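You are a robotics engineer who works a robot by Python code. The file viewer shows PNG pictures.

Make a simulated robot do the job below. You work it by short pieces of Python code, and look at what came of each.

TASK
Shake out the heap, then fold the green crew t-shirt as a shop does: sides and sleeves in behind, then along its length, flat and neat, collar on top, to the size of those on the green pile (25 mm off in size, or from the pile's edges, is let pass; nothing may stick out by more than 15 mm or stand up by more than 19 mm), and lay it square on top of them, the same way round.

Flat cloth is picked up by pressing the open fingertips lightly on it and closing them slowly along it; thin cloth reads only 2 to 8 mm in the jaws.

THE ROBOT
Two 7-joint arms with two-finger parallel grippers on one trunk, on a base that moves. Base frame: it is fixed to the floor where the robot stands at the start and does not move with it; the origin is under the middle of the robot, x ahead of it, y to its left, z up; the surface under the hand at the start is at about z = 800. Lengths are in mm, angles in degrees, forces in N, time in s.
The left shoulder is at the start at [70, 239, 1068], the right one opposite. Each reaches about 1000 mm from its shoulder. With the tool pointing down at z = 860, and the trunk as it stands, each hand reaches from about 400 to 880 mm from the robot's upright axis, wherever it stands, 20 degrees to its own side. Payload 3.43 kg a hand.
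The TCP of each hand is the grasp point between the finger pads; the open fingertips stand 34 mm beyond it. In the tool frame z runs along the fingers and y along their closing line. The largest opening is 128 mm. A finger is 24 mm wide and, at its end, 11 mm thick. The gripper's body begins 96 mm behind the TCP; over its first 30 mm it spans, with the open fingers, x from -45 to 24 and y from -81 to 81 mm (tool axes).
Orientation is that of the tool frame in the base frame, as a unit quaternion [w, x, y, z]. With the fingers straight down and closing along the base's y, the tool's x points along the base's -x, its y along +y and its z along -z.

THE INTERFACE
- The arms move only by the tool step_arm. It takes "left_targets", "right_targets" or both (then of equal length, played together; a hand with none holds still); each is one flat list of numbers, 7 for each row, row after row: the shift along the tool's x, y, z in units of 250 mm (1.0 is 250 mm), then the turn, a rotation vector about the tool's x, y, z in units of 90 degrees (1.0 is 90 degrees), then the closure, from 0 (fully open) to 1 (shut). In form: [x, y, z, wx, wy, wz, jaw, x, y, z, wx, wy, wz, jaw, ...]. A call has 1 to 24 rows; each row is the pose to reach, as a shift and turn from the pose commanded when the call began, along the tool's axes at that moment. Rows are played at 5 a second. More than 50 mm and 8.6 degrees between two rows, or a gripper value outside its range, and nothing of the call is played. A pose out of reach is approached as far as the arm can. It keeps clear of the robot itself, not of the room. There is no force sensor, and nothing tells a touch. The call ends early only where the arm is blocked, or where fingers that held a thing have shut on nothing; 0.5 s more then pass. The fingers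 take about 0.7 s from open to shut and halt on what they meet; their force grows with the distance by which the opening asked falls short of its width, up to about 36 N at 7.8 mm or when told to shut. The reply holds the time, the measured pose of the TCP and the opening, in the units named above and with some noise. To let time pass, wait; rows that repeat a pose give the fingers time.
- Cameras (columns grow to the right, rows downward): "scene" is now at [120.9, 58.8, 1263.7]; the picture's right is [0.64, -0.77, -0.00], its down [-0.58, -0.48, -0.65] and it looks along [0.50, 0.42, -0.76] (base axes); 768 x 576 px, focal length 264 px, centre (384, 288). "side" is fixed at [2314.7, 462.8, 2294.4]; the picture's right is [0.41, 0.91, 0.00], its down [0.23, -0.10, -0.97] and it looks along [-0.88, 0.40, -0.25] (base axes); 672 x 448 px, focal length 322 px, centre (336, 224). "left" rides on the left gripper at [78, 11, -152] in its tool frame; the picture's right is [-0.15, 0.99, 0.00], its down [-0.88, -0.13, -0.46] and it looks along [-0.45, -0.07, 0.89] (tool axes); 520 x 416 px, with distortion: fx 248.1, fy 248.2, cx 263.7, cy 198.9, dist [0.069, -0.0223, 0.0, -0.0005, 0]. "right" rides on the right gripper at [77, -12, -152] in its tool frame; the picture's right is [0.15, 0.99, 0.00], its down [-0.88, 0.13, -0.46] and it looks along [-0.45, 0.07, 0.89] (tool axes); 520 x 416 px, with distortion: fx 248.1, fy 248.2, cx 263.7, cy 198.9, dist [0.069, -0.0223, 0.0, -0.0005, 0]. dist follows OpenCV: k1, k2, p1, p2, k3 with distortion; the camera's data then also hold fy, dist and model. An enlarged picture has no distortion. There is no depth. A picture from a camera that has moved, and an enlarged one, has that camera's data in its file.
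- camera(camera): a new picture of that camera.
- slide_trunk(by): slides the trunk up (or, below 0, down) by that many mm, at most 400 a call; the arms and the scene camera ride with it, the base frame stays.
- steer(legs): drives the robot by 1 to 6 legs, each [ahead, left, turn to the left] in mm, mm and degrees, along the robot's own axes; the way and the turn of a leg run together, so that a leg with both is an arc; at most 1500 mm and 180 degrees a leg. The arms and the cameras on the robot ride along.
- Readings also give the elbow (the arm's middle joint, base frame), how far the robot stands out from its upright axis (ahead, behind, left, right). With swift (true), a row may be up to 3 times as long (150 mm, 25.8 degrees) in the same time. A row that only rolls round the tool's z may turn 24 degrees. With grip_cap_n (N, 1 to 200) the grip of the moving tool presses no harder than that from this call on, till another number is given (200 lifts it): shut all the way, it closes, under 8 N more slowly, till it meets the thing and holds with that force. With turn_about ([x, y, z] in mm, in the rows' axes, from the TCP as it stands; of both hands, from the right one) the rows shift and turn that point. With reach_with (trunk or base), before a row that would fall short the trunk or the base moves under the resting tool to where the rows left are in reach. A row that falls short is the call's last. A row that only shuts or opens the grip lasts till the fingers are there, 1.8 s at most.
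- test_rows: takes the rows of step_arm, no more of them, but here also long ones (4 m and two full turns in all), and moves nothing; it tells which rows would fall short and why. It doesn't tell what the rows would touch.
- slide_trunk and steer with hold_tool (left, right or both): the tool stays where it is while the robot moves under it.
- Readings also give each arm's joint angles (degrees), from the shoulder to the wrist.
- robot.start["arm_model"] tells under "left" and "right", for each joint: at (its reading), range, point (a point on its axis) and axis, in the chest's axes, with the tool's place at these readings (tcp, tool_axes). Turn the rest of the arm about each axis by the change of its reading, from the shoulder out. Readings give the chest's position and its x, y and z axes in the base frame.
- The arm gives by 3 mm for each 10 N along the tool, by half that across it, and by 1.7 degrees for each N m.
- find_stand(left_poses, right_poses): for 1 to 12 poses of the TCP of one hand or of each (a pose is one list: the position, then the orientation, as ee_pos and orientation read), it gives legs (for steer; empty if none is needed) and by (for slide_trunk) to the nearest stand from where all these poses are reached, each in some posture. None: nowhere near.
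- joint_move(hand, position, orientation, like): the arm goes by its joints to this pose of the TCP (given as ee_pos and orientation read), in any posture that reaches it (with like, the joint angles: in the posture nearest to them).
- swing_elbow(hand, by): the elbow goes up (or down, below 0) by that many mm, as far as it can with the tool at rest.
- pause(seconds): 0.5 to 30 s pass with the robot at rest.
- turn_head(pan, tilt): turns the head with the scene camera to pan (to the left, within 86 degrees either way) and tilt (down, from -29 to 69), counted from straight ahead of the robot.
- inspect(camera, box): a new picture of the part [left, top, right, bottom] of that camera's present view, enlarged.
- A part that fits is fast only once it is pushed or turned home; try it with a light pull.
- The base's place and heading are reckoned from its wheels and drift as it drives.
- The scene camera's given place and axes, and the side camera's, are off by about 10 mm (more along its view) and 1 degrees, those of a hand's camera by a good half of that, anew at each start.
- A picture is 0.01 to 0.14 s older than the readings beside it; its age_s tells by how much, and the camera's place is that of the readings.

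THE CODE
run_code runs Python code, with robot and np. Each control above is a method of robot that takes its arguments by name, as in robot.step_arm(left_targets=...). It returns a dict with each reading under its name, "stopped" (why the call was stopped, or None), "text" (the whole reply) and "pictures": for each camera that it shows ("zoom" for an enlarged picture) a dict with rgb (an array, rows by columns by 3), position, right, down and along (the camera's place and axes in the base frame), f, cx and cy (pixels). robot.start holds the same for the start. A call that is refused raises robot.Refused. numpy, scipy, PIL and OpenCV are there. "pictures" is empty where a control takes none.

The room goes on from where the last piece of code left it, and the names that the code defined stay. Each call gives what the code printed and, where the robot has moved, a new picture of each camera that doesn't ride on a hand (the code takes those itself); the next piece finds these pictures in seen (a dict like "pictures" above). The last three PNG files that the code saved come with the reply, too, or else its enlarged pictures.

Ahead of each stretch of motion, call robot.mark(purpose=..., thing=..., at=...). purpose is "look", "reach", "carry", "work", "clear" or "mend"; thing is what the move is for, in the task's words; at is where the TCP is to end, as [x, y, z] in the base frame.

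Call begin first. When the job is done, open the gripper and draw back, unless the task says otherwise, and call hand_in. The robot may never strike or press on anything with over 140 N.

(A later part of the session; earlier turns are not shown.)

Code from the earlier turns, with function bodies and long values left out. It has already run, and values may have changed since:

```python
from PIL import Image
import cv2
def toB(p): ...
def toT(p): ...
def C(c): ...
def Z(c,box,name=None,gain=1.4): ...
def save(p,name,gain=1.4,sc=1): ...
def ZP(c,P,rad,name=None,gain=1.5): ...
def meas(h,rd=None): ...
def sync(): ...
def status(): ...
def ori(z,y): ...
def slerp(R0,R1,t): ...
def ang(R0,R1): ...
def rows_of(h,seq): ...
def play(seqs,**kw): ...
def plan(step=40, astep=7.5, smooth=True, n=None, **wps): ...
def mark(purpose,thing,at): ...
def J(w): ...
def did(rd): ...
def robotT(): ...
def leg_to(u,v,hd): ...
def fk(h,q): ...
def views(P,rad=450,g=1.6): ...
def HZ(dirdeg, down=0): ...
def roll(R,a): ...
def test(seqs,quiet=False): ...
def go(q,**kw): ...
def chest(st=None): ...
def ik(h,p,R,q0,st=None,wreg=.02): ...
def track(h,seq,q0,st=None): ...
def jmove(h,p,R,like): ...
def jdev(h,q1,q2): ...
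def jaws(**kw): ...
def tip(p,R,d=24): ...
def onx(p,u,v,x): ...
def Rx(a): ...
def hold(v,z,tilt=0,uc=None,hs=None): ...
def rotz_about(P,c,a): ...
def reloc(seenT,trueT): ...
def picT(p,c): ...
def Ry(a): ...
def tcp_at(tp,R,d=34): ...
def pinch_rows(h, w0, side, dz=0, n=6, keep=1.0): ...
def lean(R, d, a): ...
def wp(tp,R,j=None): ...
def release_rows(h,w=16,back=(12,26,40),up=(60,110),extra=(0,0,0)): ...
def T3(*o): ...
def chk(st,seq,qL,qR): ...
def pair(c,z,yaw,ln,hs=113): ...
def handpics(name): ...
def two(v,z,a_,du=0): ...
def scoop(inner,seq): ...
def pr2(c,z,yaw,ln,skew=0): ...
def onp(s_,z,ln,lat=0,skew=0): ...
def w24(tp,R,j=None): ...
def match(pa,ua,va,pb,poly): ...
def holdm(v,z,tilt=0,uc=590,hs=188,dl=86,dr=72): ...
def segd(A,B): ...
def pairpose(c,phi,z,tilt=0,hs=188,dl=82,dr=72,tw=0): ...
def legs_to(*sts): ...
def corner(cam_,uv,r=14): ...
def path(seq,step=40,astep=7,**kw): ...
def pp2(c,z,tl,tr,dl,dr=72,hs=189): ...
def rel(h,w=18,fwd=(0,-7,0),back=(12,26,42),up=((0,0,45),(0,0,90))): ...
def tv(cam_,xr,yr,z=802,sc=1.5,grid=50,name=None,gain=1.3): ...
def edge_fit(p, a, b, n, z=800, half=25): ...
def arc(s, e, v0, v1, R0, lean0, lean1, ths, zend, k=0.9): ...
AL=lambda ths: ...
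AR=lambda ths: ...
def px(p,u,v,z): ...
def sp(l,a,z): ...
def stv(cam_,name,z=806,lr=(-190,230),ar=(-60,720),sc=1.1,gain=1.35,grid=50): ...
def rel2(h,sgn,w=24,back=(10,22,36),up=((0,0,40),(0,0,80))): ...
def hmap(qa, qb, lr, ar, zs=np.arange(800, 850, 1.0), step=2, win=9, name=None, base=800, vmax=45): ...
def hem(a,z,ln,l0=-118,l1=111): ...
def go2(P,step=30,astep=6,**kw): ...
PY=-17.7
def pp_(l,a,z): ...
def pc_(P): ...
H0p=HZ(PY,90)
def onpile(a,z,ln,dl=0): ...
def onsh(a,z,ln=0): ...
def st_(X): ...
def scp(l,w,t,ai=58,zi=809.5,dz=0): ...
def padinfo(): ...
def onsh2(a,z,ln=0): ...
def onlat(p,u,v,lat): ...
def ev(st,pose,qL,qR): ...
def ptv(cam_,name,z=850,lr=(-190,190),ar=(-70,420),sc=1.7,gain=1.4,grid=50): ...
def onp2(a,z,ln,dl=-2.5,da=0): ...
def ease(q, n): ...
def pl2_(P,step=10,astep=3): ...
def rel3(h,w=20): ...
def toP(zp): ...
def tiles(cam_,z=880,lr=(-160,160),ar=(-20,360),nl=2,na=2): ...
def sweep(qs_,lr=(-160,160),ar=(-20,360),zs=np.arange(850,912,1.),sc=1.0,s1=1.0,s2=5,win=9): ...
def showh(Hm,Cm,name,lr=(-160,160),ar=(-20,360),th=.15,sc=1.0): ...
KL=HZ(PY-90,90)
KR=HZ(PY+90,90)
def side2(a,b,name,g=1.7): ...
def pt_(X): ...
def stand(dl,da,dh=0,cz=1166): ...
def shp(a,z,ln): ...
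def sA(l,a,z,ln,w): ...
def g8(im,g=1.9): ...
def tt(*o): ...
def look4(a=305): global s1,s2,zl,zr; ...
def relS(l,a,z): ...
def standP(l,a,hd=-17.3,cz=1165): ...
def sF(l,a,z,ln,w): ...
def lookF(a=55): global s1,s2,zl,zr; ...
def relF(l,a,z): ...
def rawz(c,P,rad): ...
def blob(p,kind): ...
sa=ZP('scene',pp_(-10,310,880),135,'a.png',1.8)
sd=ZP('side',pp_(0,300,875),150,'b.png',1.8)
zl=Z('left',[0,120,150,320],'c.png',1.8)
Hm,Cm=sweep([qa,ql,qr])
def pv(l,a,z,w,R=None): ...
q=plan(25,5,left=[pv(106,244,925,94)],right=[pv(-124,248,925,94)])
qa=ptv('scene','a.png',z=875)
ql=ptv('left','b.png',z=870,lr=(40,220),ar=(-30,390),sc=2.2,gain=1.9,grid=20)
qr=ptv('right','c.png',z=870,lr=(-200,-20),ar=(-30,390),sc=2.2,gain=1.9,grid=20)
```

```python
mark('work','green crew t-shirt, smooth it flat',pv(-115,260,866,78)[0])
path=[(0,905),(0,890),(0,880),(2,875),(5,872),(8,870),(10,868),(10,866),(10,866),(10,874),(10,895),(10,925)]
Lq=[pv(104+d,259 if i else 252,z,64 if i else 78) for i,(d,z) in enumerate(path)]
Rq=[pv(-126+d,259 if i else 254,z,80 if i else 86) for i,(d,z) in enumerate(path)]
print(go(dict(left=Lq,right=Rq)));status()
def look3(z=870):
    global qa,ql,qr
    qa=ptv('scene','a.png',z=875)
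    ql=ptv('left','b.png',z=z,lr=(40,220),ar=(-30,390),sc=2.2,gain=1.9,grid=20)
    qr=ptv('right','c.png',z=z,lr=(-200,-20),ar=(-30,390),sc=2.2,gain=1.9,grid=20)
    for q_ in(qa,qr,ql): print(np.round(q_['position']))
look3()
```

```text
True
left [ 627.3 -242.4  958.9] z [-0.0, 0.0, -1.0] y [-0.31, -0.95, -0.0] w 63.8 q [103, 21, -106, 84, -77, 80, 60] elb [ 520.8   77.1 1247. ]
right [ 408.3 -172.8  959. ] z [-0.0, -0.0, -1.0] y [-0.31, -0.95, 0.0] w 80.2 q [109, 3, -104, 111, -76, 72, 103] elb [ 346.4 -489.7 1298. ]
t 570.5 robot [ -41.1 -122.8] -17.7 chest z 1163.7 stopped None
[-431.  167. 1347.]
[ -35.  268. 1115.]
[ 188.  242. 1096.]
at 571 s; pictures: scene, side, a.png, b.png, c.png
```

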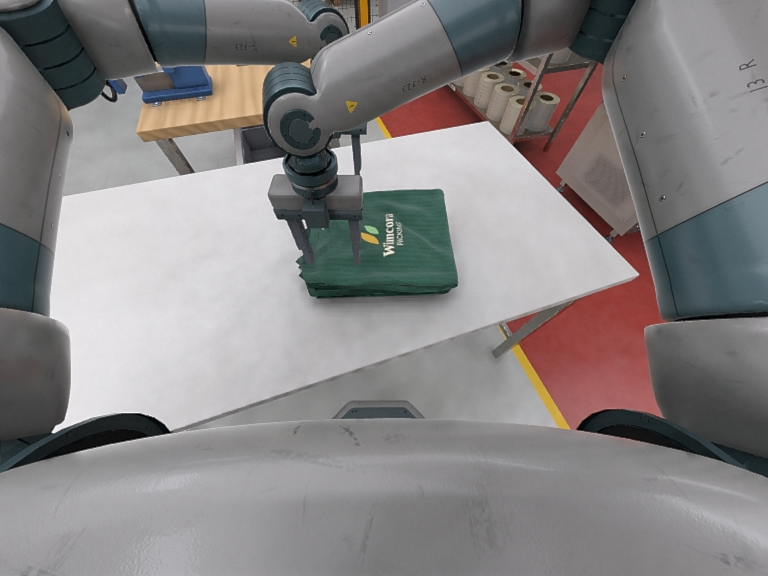

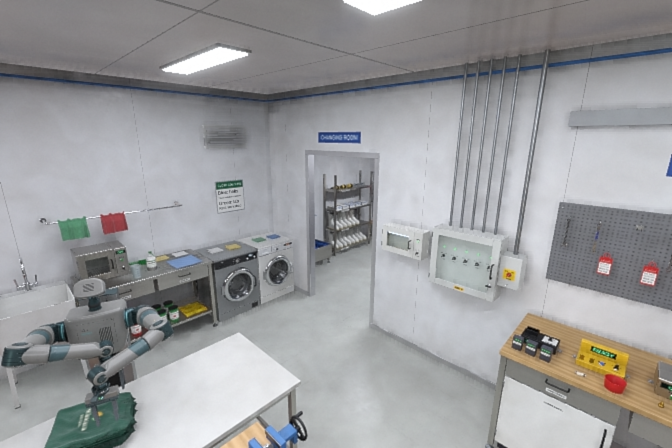

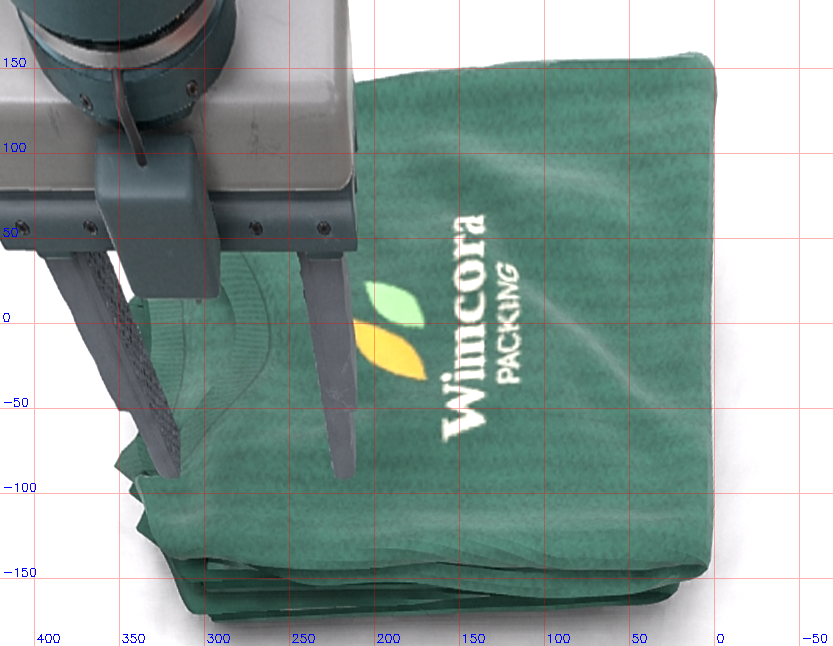

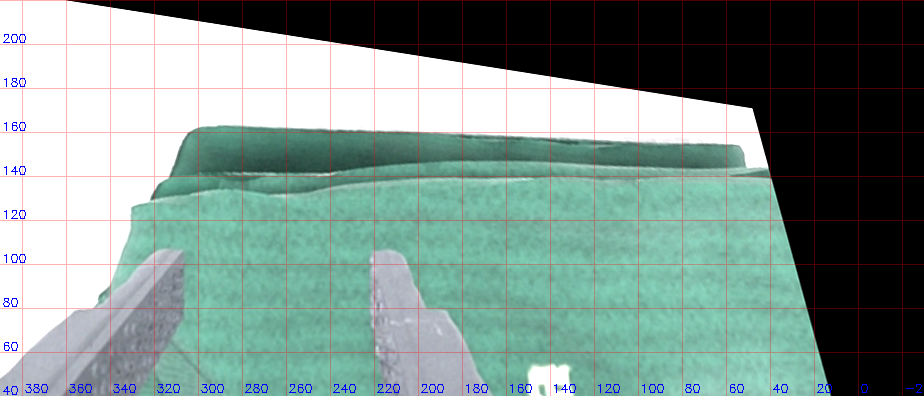

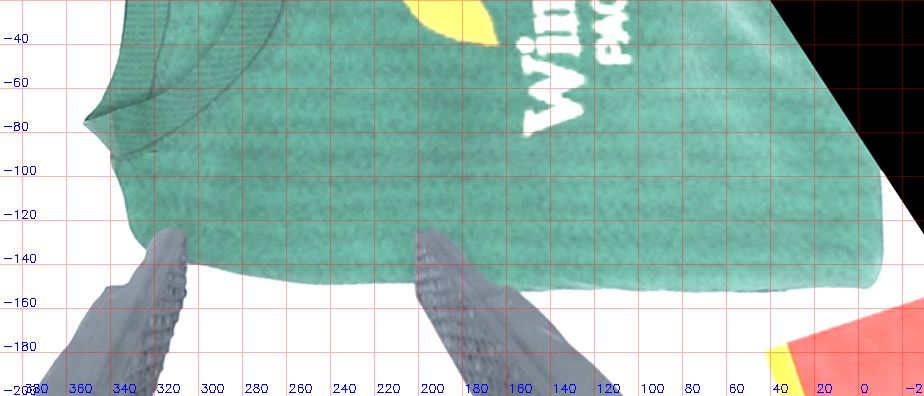

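```python
mark('reach','green crew t-shirt, its near edge',pv(-160,50,925,20,KR)[0])
q=plan(35,7.5,left=[pv(118,62,935,90)],right=[pv(-160,40,935,20,KR)])
print(len(q['left']),go(q));status()
qr=ptv('right','a.png',z=865,lr=(-200,-60),ar=(-30,300),sc=3,gain=2.0,grid=20)
ql=ptv('left','b.png',z=870,lr=(60,200),ar=(-30,300),sc=3,gain=2.0,grid=20)
qa=ptv('scene','c.png',z=865,lr=(-200,-60),ar=(-30,300),sc=3,gain=2.0,grid=20)
for q_ in(qa,qr,ql): print(np.round(q_['position']))
```

```text
12 True
left [ 571.5 -431.8  969.1] z [-0.0, 0.0, -1.0] y [-0.31, -0.95, -0.0] w 90.8 q [101, -4, -103, 60, -73, 83, 62] elb [ 478.4 -104.7 1238. ]
right [ 298.8 -368.2  968.9] z [0.0, 0.0, -1.0] y [0.95, -0.31, 0.0] w 20.1 q [108, 35, -102, 139, -82, 78, 11] elb [ 222.7 -690.4 1273. ]
t 574.7 robot [ -41.1 -122.8] -17.7 chest z 1163.9 stopped None
[-431.  164. 1347.]
[-171.  118. 1126.]
[ 193.   44. 1107.]
at 575 s; pictures: scene, side, a.png, b.png, c.png
```

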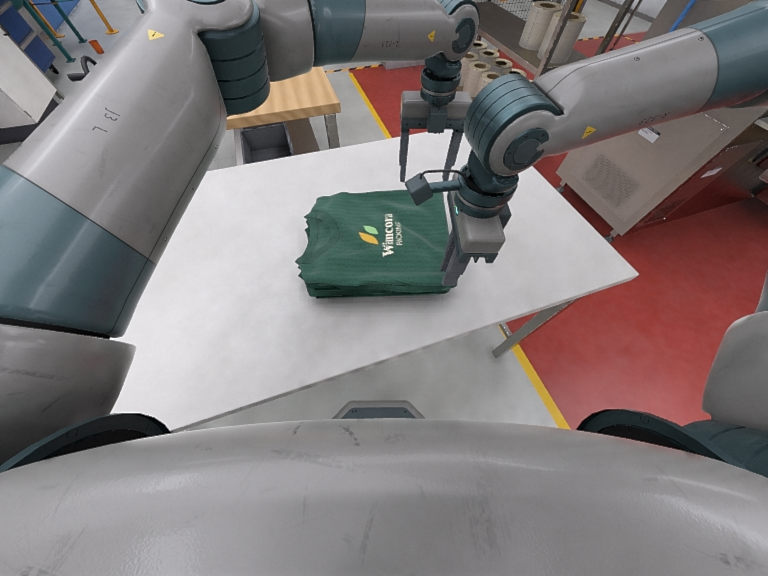

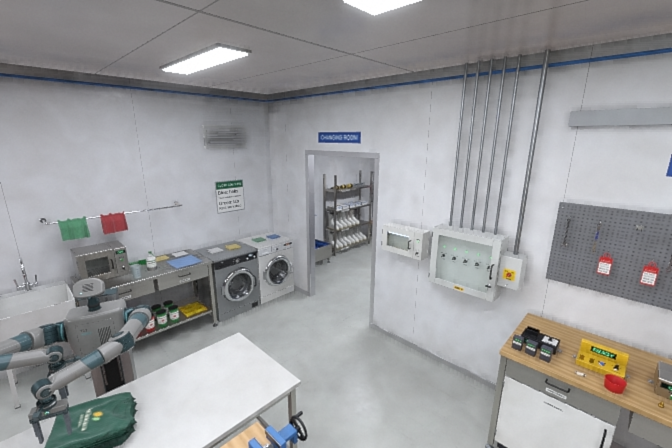

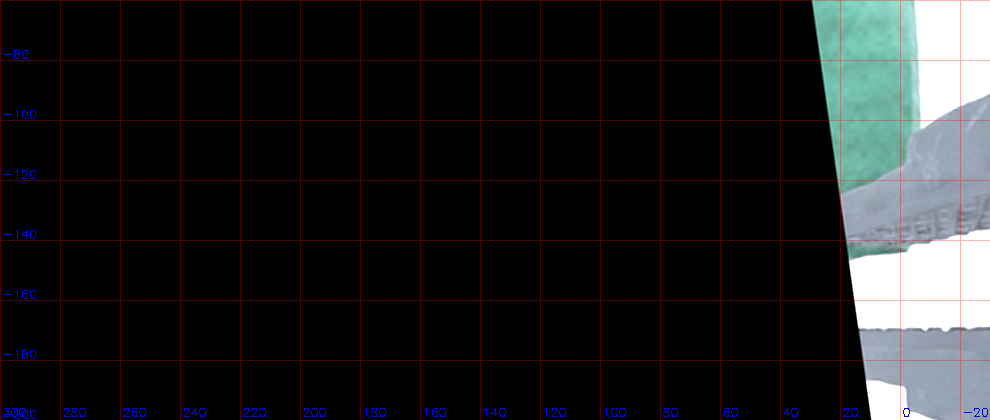

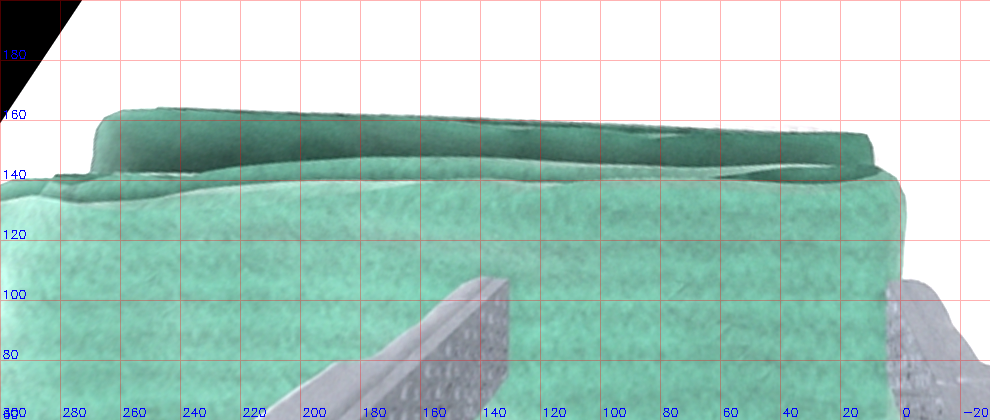

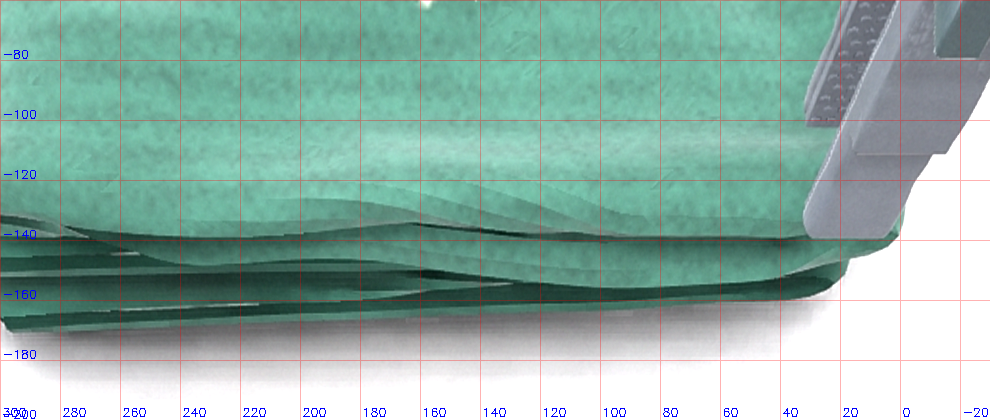

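```python
qr=ptv('right','a.png',z=865,lr=(-200,-60),ar=(-10,175),sc=4.5,gain=2.0,grid=10)
r_=C('right');Image.fromarray(g8(cv2.resize(r_['rgb'],None,fx=1.6,fy=1.6),1.6)).save('b.png')
```

```text
at 575 s; pictures: a.png, b.png
```

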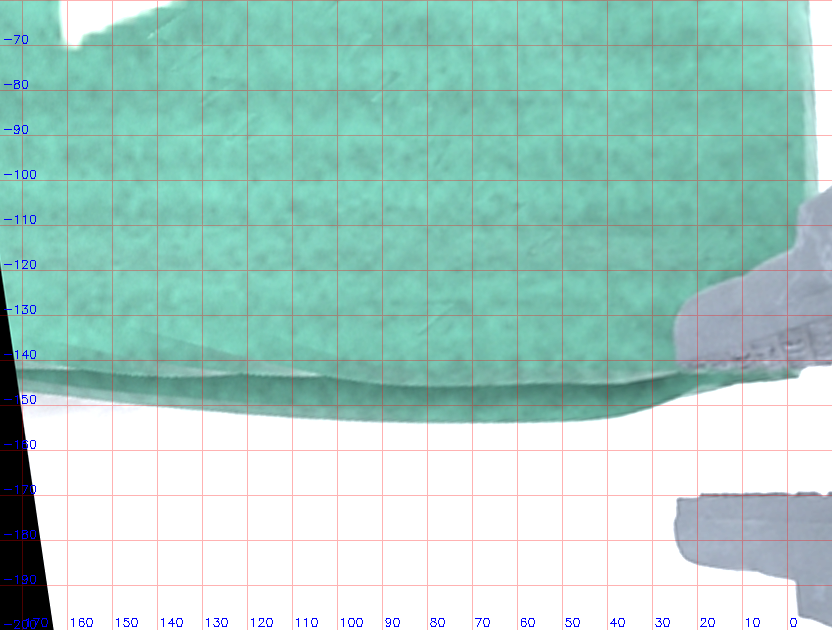

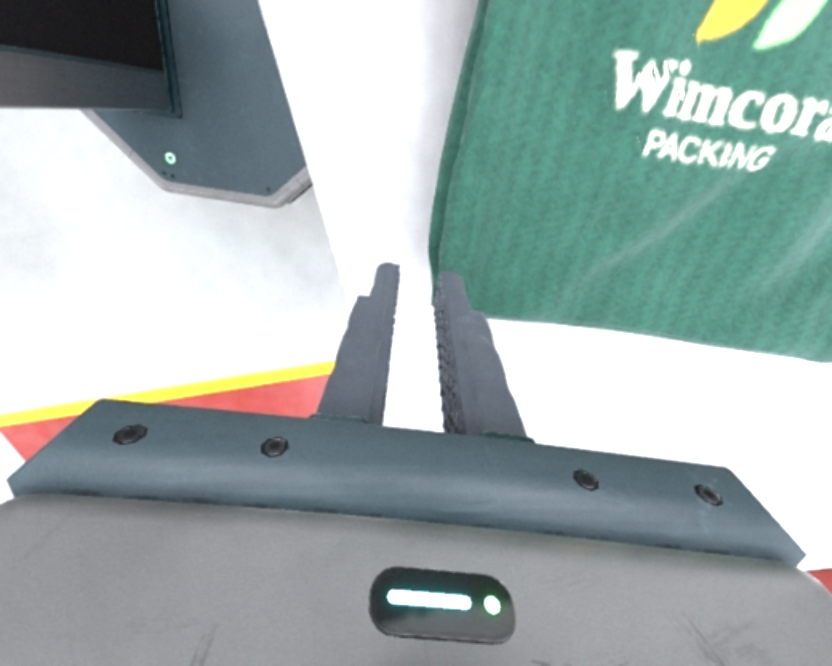

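```python
mark('work','green crew t-shirt, square its sides',pv(-154,85,857,50)[0])
q=plan(30,7.5,left=[pv(168,150,925,46),pv(170,162,885,46)],right=[pv(-178,75,925,50),pv(-180,85,885,50)])
q['left']+=[pv(l,162,z,46) for l,z in[(169,868),(166,860),(162,860),(158,860),(155,860),(153,860),(153,860)]]
q['right']+=[pv(l,85,z,50) for l,z in[(-178,866),(-173,857),(-167,857),(-161,857),(-157,858),(-154,858),(-154,858)]]
print(len(q['left']),go(q));status()
qa=ptv('scene','c.png',z=865,lr=(-200,-60),ar=(-30,300),sc=3,gain=2.0,grid=20)
ql=ptv('left','b.png',z=870,lr=(60,200),ar=(30,300),sc=3,gain=2.0,grid=20)
ZP('scene',pp_(0,170,870),220,'a.png',1.6);
```

```text
21 True
left [ 635.4 -346.8  893.8] z [-0.0, 0.01, -1.0] y [-0.31, -0.95, -0.01] w 44.8 q [95, 6, -106, 64, -78, 78, 56] elb [ 510.9  -36.  1196. ]
right [ 319.2 -326.5  892.3] z [0.0, 0.01, -1.0] y [-0.31, -0.95, -0.01] w 49.0 q [103, 26, -112, 135, -93, 70, 108] elb [ 280.1 -641.9 1245. ]
t 579.2 robot [ -41.1 -122.8] -17.7 chest z 1164.5 stopped None
at 579 s; pictures: scene, side, c.png, b.png, a.png
```

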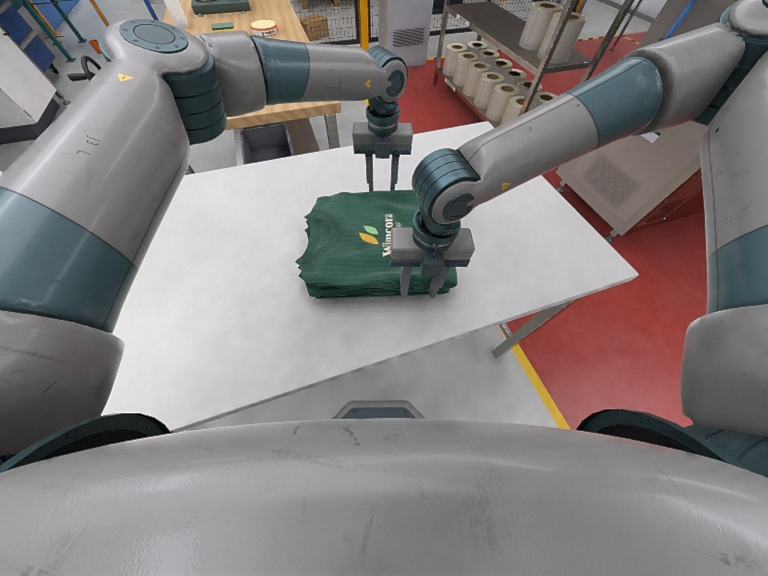

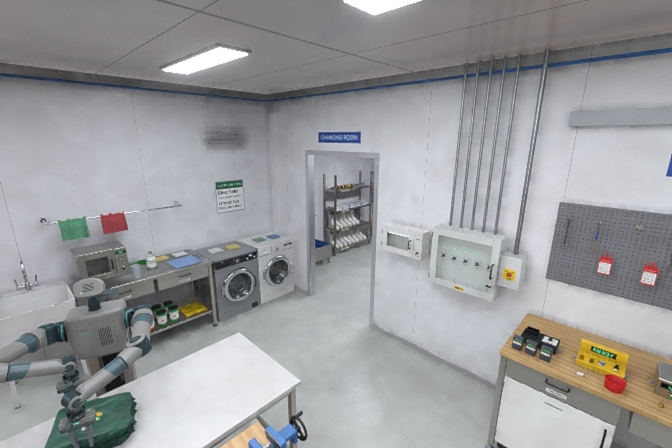

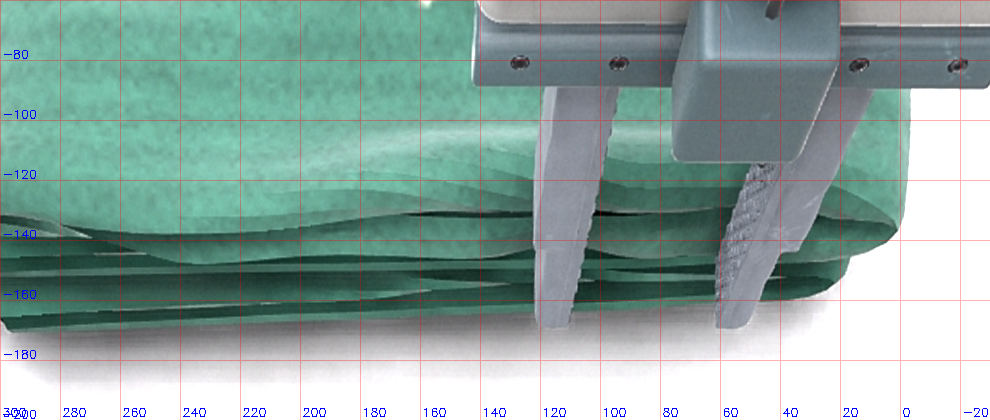

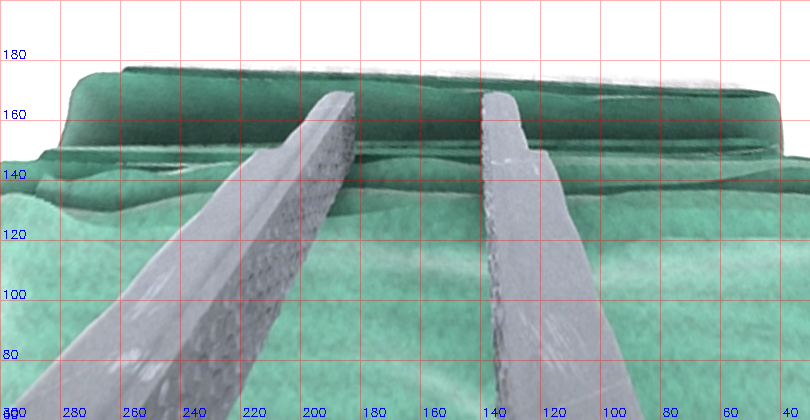

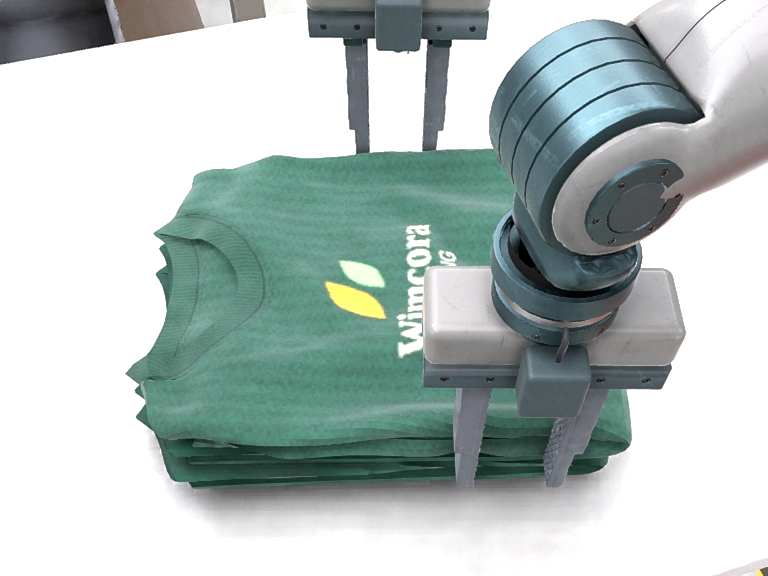

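```python
mark('reach','green crew t-shirt, its side folds',pv(-122,70,930,100)[0])
q=plan(22,7.5,left=[pv(162,162,862,46),pv(166,160,885,50),pv(150,120,925,75),pv(120,70,935,100)],right=[pv(-163,85,860,50),pv(-167,85,885,54),pv(-150,80,925,75),pv(-122,70,935,100)])
print(len(q['left']),go(q));status()
qa=ptv('scene',None,z=865,lr=(-200,-60),ar=(-30,300),sc=3,gain=2.0,grid=20)
qa=ptv('scene','c.png',z=865,lr=(-200,-60),ar=(-30,300),sc=3,gain=2.0,grid=20)
ql=ptv('left','b.png',z=870,lr=(60,200),ar=(-30,300),sc=3,gain=2.0,grid=20)
qr=ptv('right','a.png',z=870,lr=(-200,-60),ar=(-30,300),sc=3,gain=2.0,grid=20)
for q_ in(qa,qr,ql): print(np.round(q_['position']))
```

```text
7 True
left [ 575.8 -424.3  969.3] z [0.0, 0.01, -1.0] y [-0.31, -0.95, -0.01] w 99.9 q [101, -4, -104, 61, -73, 83, 62] elb [ 480.4  -97.9 1241. ]
right [ 345.  -351.   968.7] z [-0.0, -0.0, -1.0] y [-0.31, -0.95, 0.0] w 99.9 q [111, 30, -106, 130, -80, 74, 97] elb [ 245.9 -661.4 1292. ]
t 581.3 robot [ -41.1 -122.8] -17.7 chest z 1164.5 stopped None
[-431.  165. 1348.]
[ -41.   79. 1125.]
[ 194.   51. 1107.]
at 581 s; pictures: scene, side, c.png, b.png, a.png
```

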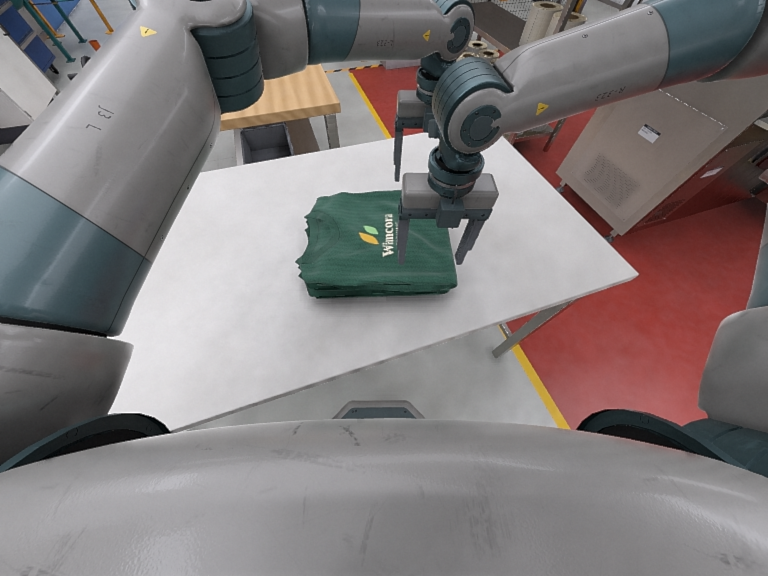

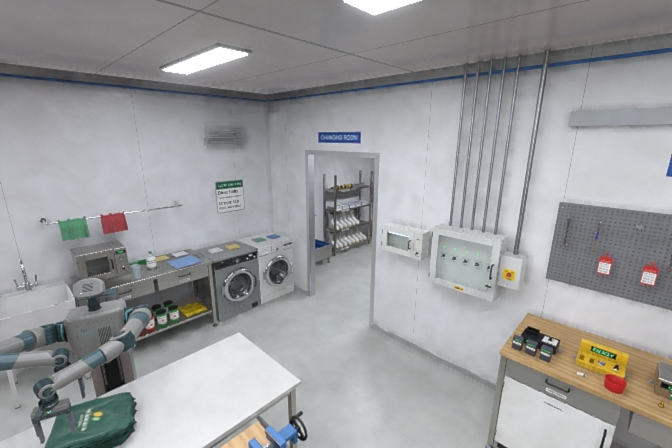

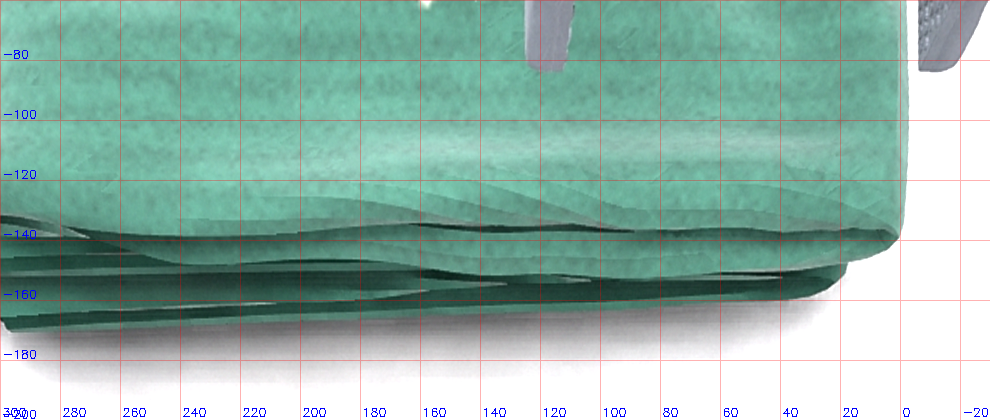

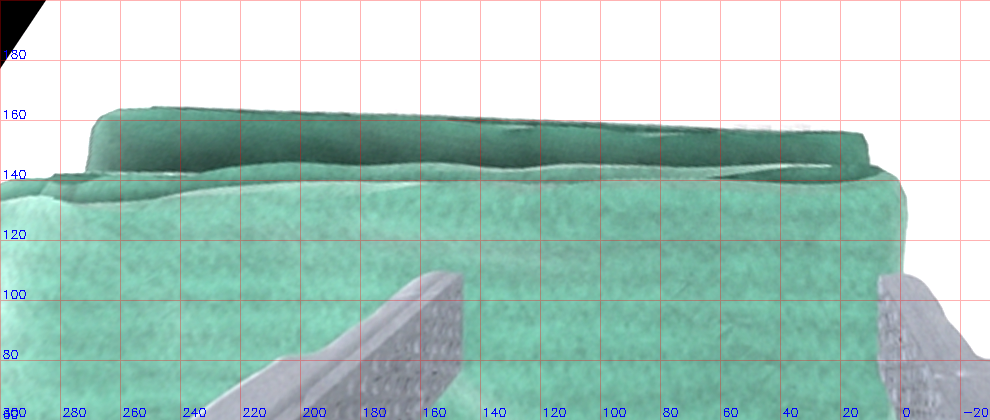

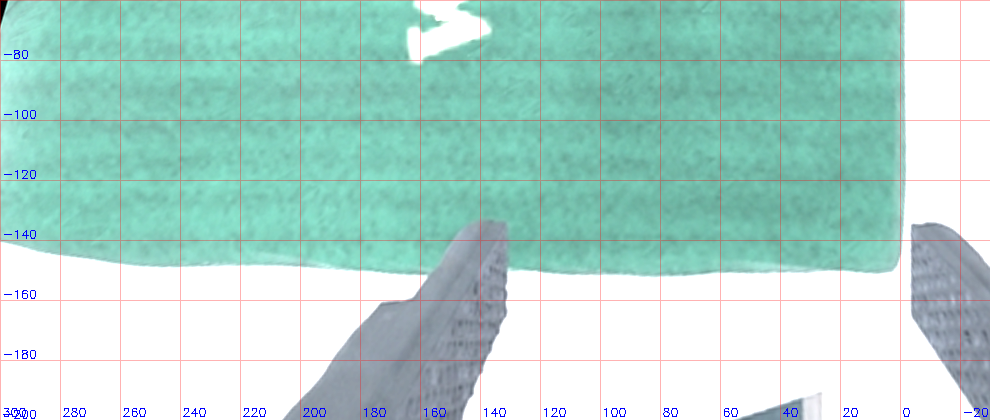

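```python
qa=ptv('scene','a.png',z=875,lr=(80,200),ar=(-30,370),sc=2.5,gain=1.7,grid=20)
qs_=ptv('side','b.png',z=875,lr=(-220,-80),ar=(-30,370),sc=2.5,gain=1.7,grid=20)
sd=ZP('side',pp_(130,170,865),150,'c.png',1.8)
print(np.round(qs_['position']))
```

```text
[1774.  631. 2292.]
at 581 s; pictures: a.png, b.png, c.png
```

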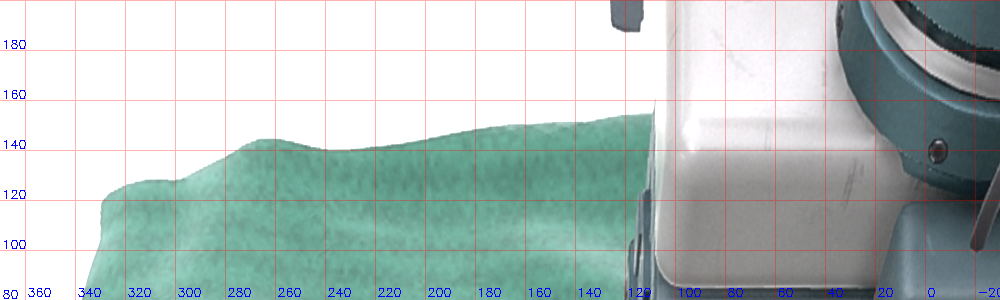

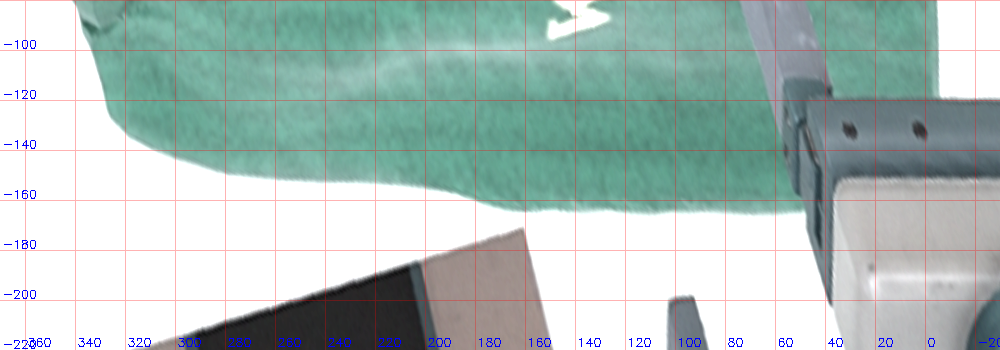

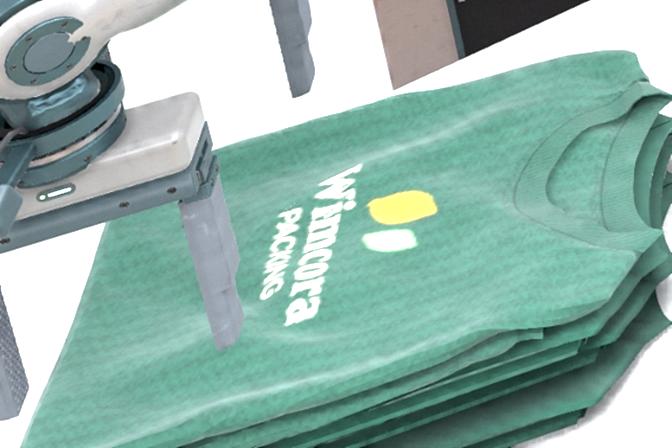

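```python
mark('work','green crew t-shirt, pat it flat',pv(-118,210,866,100)[0])
def pat(a,ll,lr_,zb=866,first=False,w=100):
    pth=[(0,897),(0,882),(1,873),(2,868),(3,zb),(3,zb),(3,878),(3,900)]
    if first: pth=[(0,915)]+pth
    return [pv(ll+d,a,z,w) for d,z in pth],[pv(lr_+d,a,z,w) for d,z in pth]
Lq,Rq=[],[]
for i,(a,ll,lr_) in enumerate([(72,117,-123),(124,117,-123),(211,114,-122)]):
    l_,r_=pat(a,ll,lr_,first=(i==0))
    if i: 
        for k in ((.5,) if a-pa_<60 else (.33,.67)):
            Lq.append(pv(ll+1,pa_+(a-pa_)*k,908,100));Rq.append(pv(lr_+1,pa_+(a-pa_)*k,908,100))
    Lq+=l_;Rq+=r_;pa_=a
Lq.append(pv(117,211,935,100));Rq.append(pv(-119,211,935,100))
print(len(Lq),go(dict(left=Lq,right=Rq)));status()
ZP('scene',pp_(0,170,870),220,'a.png',1.6)
ql=ptv('left','b.png',z=870,lr=(60,200),ar=(0,370),sc=2.6,gain=2.0,grid=20)
qs_=ptv('side','c.png',z=875,lr=(-220,180),ar=(-30,390),sc=2,gain=1.7,grid=20)
```

```text
29 True
left [ 615.  -289.5  969.5] z [0.0, 0.0, -1.0] y [-0.31, -0.95, -0.0] w 99.9 q [103, 15, -105, 79, -75, 81, 62] elb [ 516.1   33.1 1253. ]
right [ 390.4 -217.5  969.4] z [0.0, 0.0, -1.0] y [-0.31, -0.95, 0.0] w 99.9 q [109, 10, -103, 117, -78, 74, 104] elb [ 328.8 -537.7 1295. ]
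t 589.1 robot [ -41.1 -122.8] -17.7 chest z 1164.2 stopped None
at 589 s; pictures: scene, side, a.png, b.png, c.png
```

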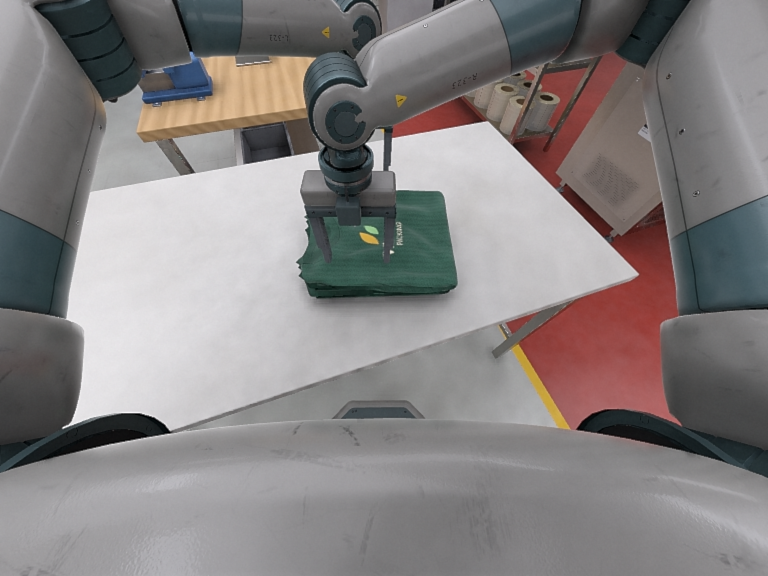

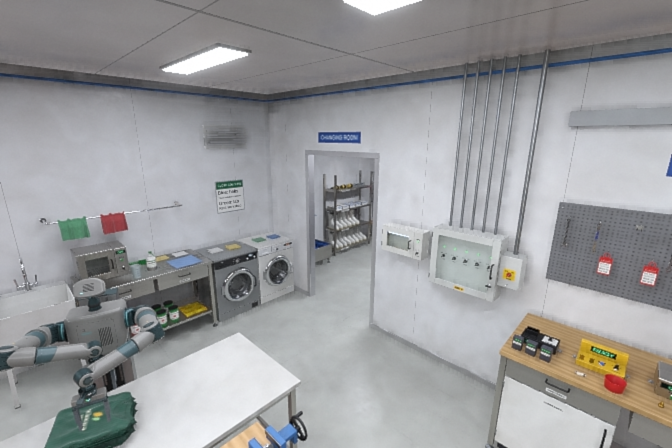

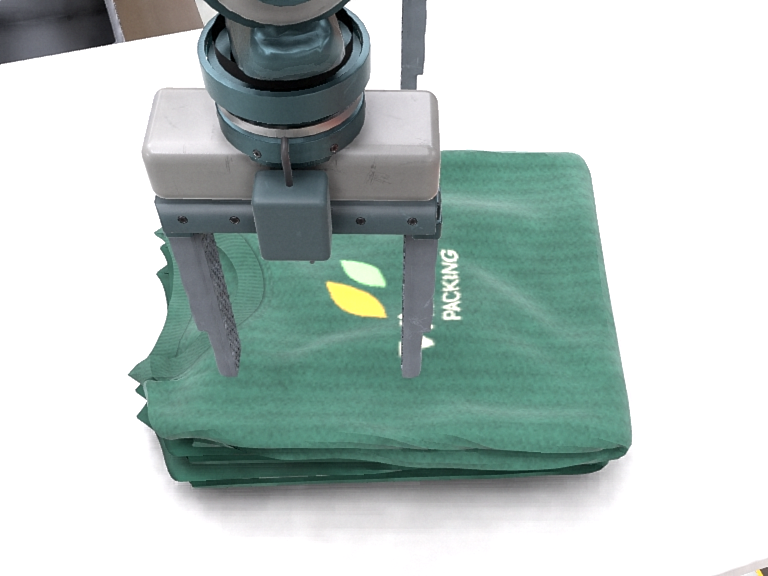

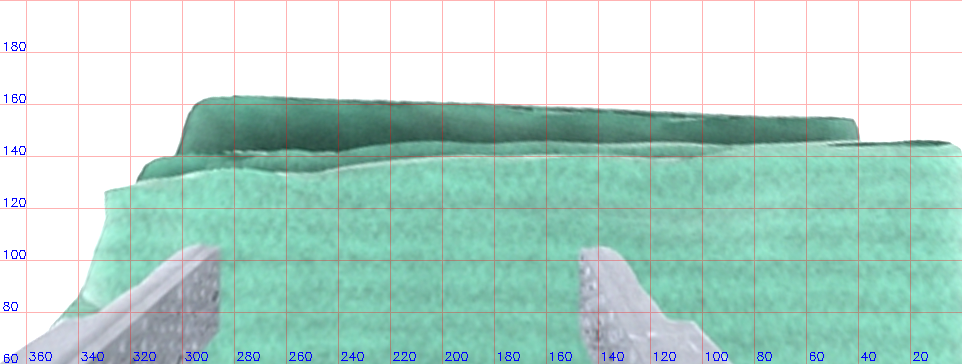

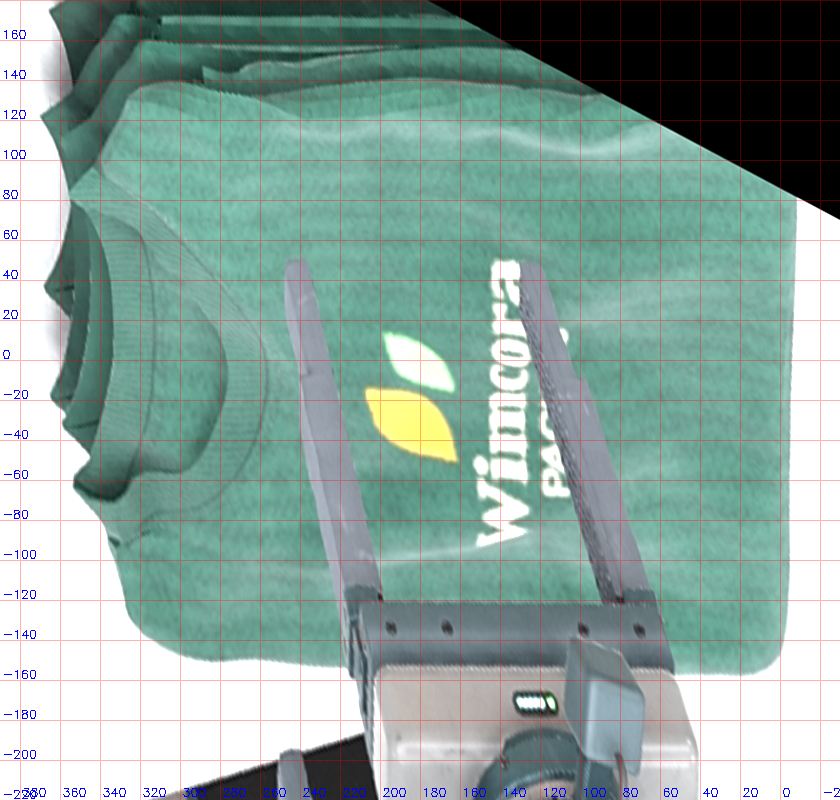

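```python
qa=ptv('scene','c.png',z=865,lr=(-200,-60),ar=(-30,340),sc=2.6,gain=2.0,grid=20)
qr0=ptv('right',None,z=870,lr=(-200,-60),ar=(20,370),sc=2.6,gain=2.0,grid=20)
mark('clear','green crew t-shirt',pv(0,-30,1010,128,KR)[0])
q=plan(40,7.5,left=[pv(100,300,975,110,HZ(PY-35,90)),pv(0,375,1010,128,KL)],right=[pv(-100,100,975,110,HZ(PY+35,90)),pv(0,-30,1010,128,KR)])
print(len(q['left']),go(q));status()
ZP('scene',pp_(0,170,870),220,'a.png',1.6)
l=C('left');r_=C('right')
Image.fromarray(g8(np.hstack([l['rgb'],r_['rgb']]),1.4)).save('b.png')
```

```text
12 True
left [ 553.7  -97.9 1044. ] z [0.0, -0.0, -1.0] y [-0.95, 0.3, -0.0] w 125.8 q [108, 42, -97, 110, -75, 91, -23] elb [ 487.1  236.6 1269. ]
right [ 429.5 -484.2 1044. ] z [0.0, 0.0, -1.0] y [0.95, -0.31, 0.0] w 126.2 q [107, 42, -95, 110, -76, 92, -22] elb [ 185.3 -721.7 1263. ]
t 592.7 robot [ -41.1 -122.8] -17.7 chest z 1164.0 stopped None
at 593 s; pictures: scene, side, c.png, a.png, b.png
```

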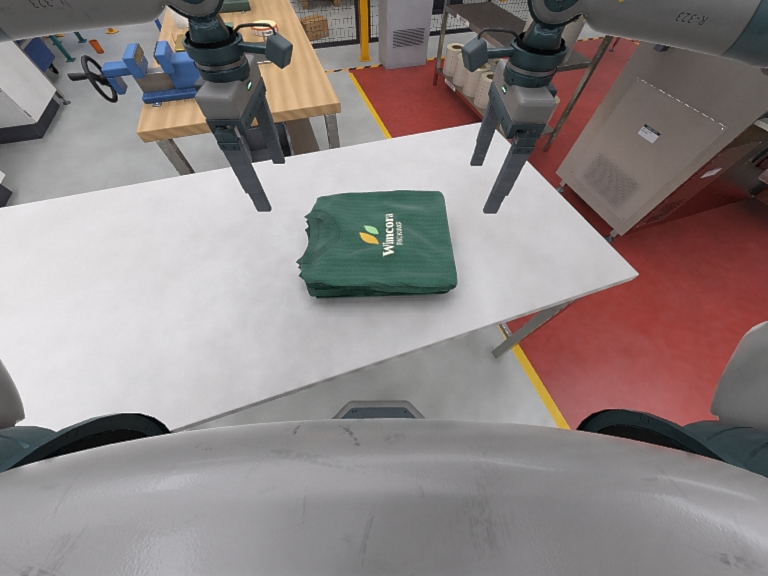

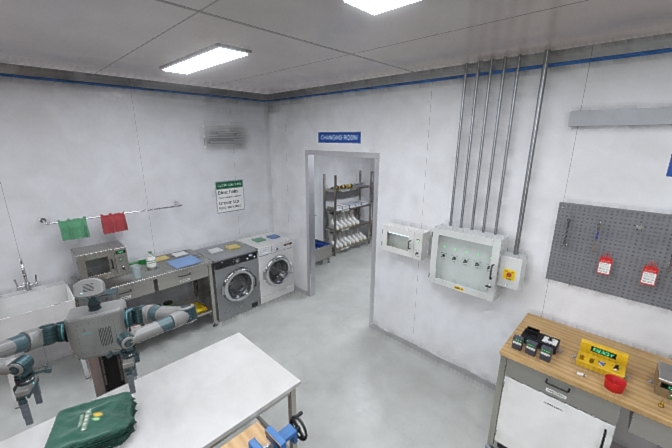

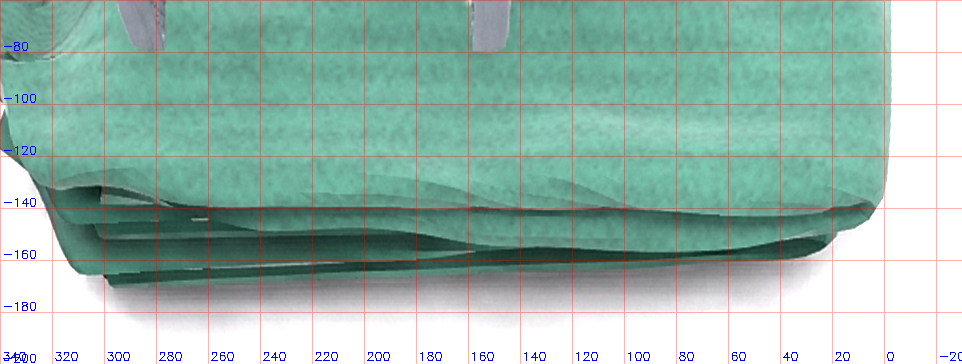

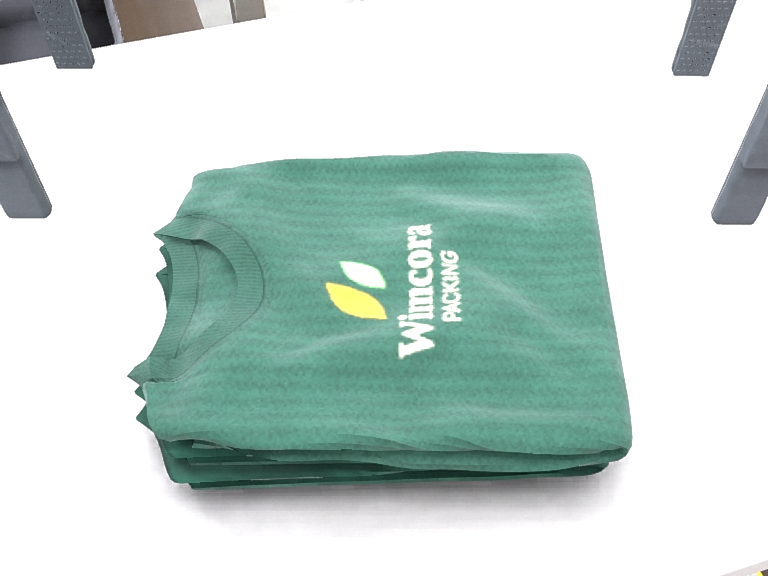

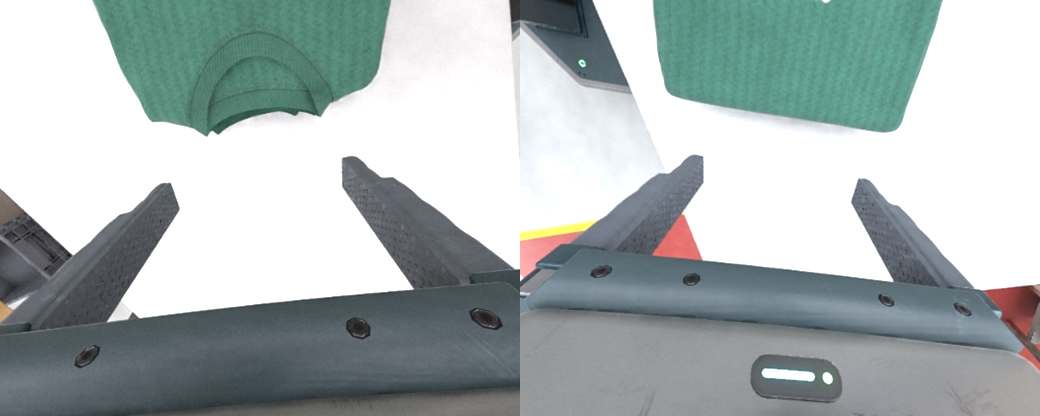

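```python
mark('reach','green crew t-shirt, its near edge',pv(-185,65,915,0,KR)[0])
q=plan(40,7.5,right=[pv(-130,30,975,50,KR),pv(-182,62,925,14,KR)])
print(len(q['right']),go(q));status()
qr=ptv('right','a.png',z=863,lr=(-200,-90),ar=(10,190),sc=4.8,gain=2.0,grid=10);print(np.round(qr['position']))
qa=ptv('scene','b.png',z=875,lr=(80,200),ar=(-30,370),sc=2.5,gain=1.7,grid=20)
qs_=ptv('side','c.png',z=875,lr=(-220,-80),ar=(-30,370),sc=2.5,gain=1.7,grid=20)
```

```text
6 True
left [ 553.6  -97.4 1044.1] z [0.0, -0.0, -1.0] y [-0.95, 0.3, -0.0] w 125.8 q [109, 42, -97, 110, -75, 91, -23] elb [ 487.1  236.6 1269. ]
right [ 285.4 -340.6  958.7] z [-0.0, -0.0, -1.0] y [0.95, -0.31, -0.0] w 14.1 q [103, 32, -97, 141, -84, 82, 19] elb [ 252. -672. 1244.]
t 595.3 robot [ -41.1 -122.8] -17.7 chest z 1163.5 stopped None
[-192.  141. 1115.]
at 595 s; pictures: scene, side, a.png, b.png, c.png
```

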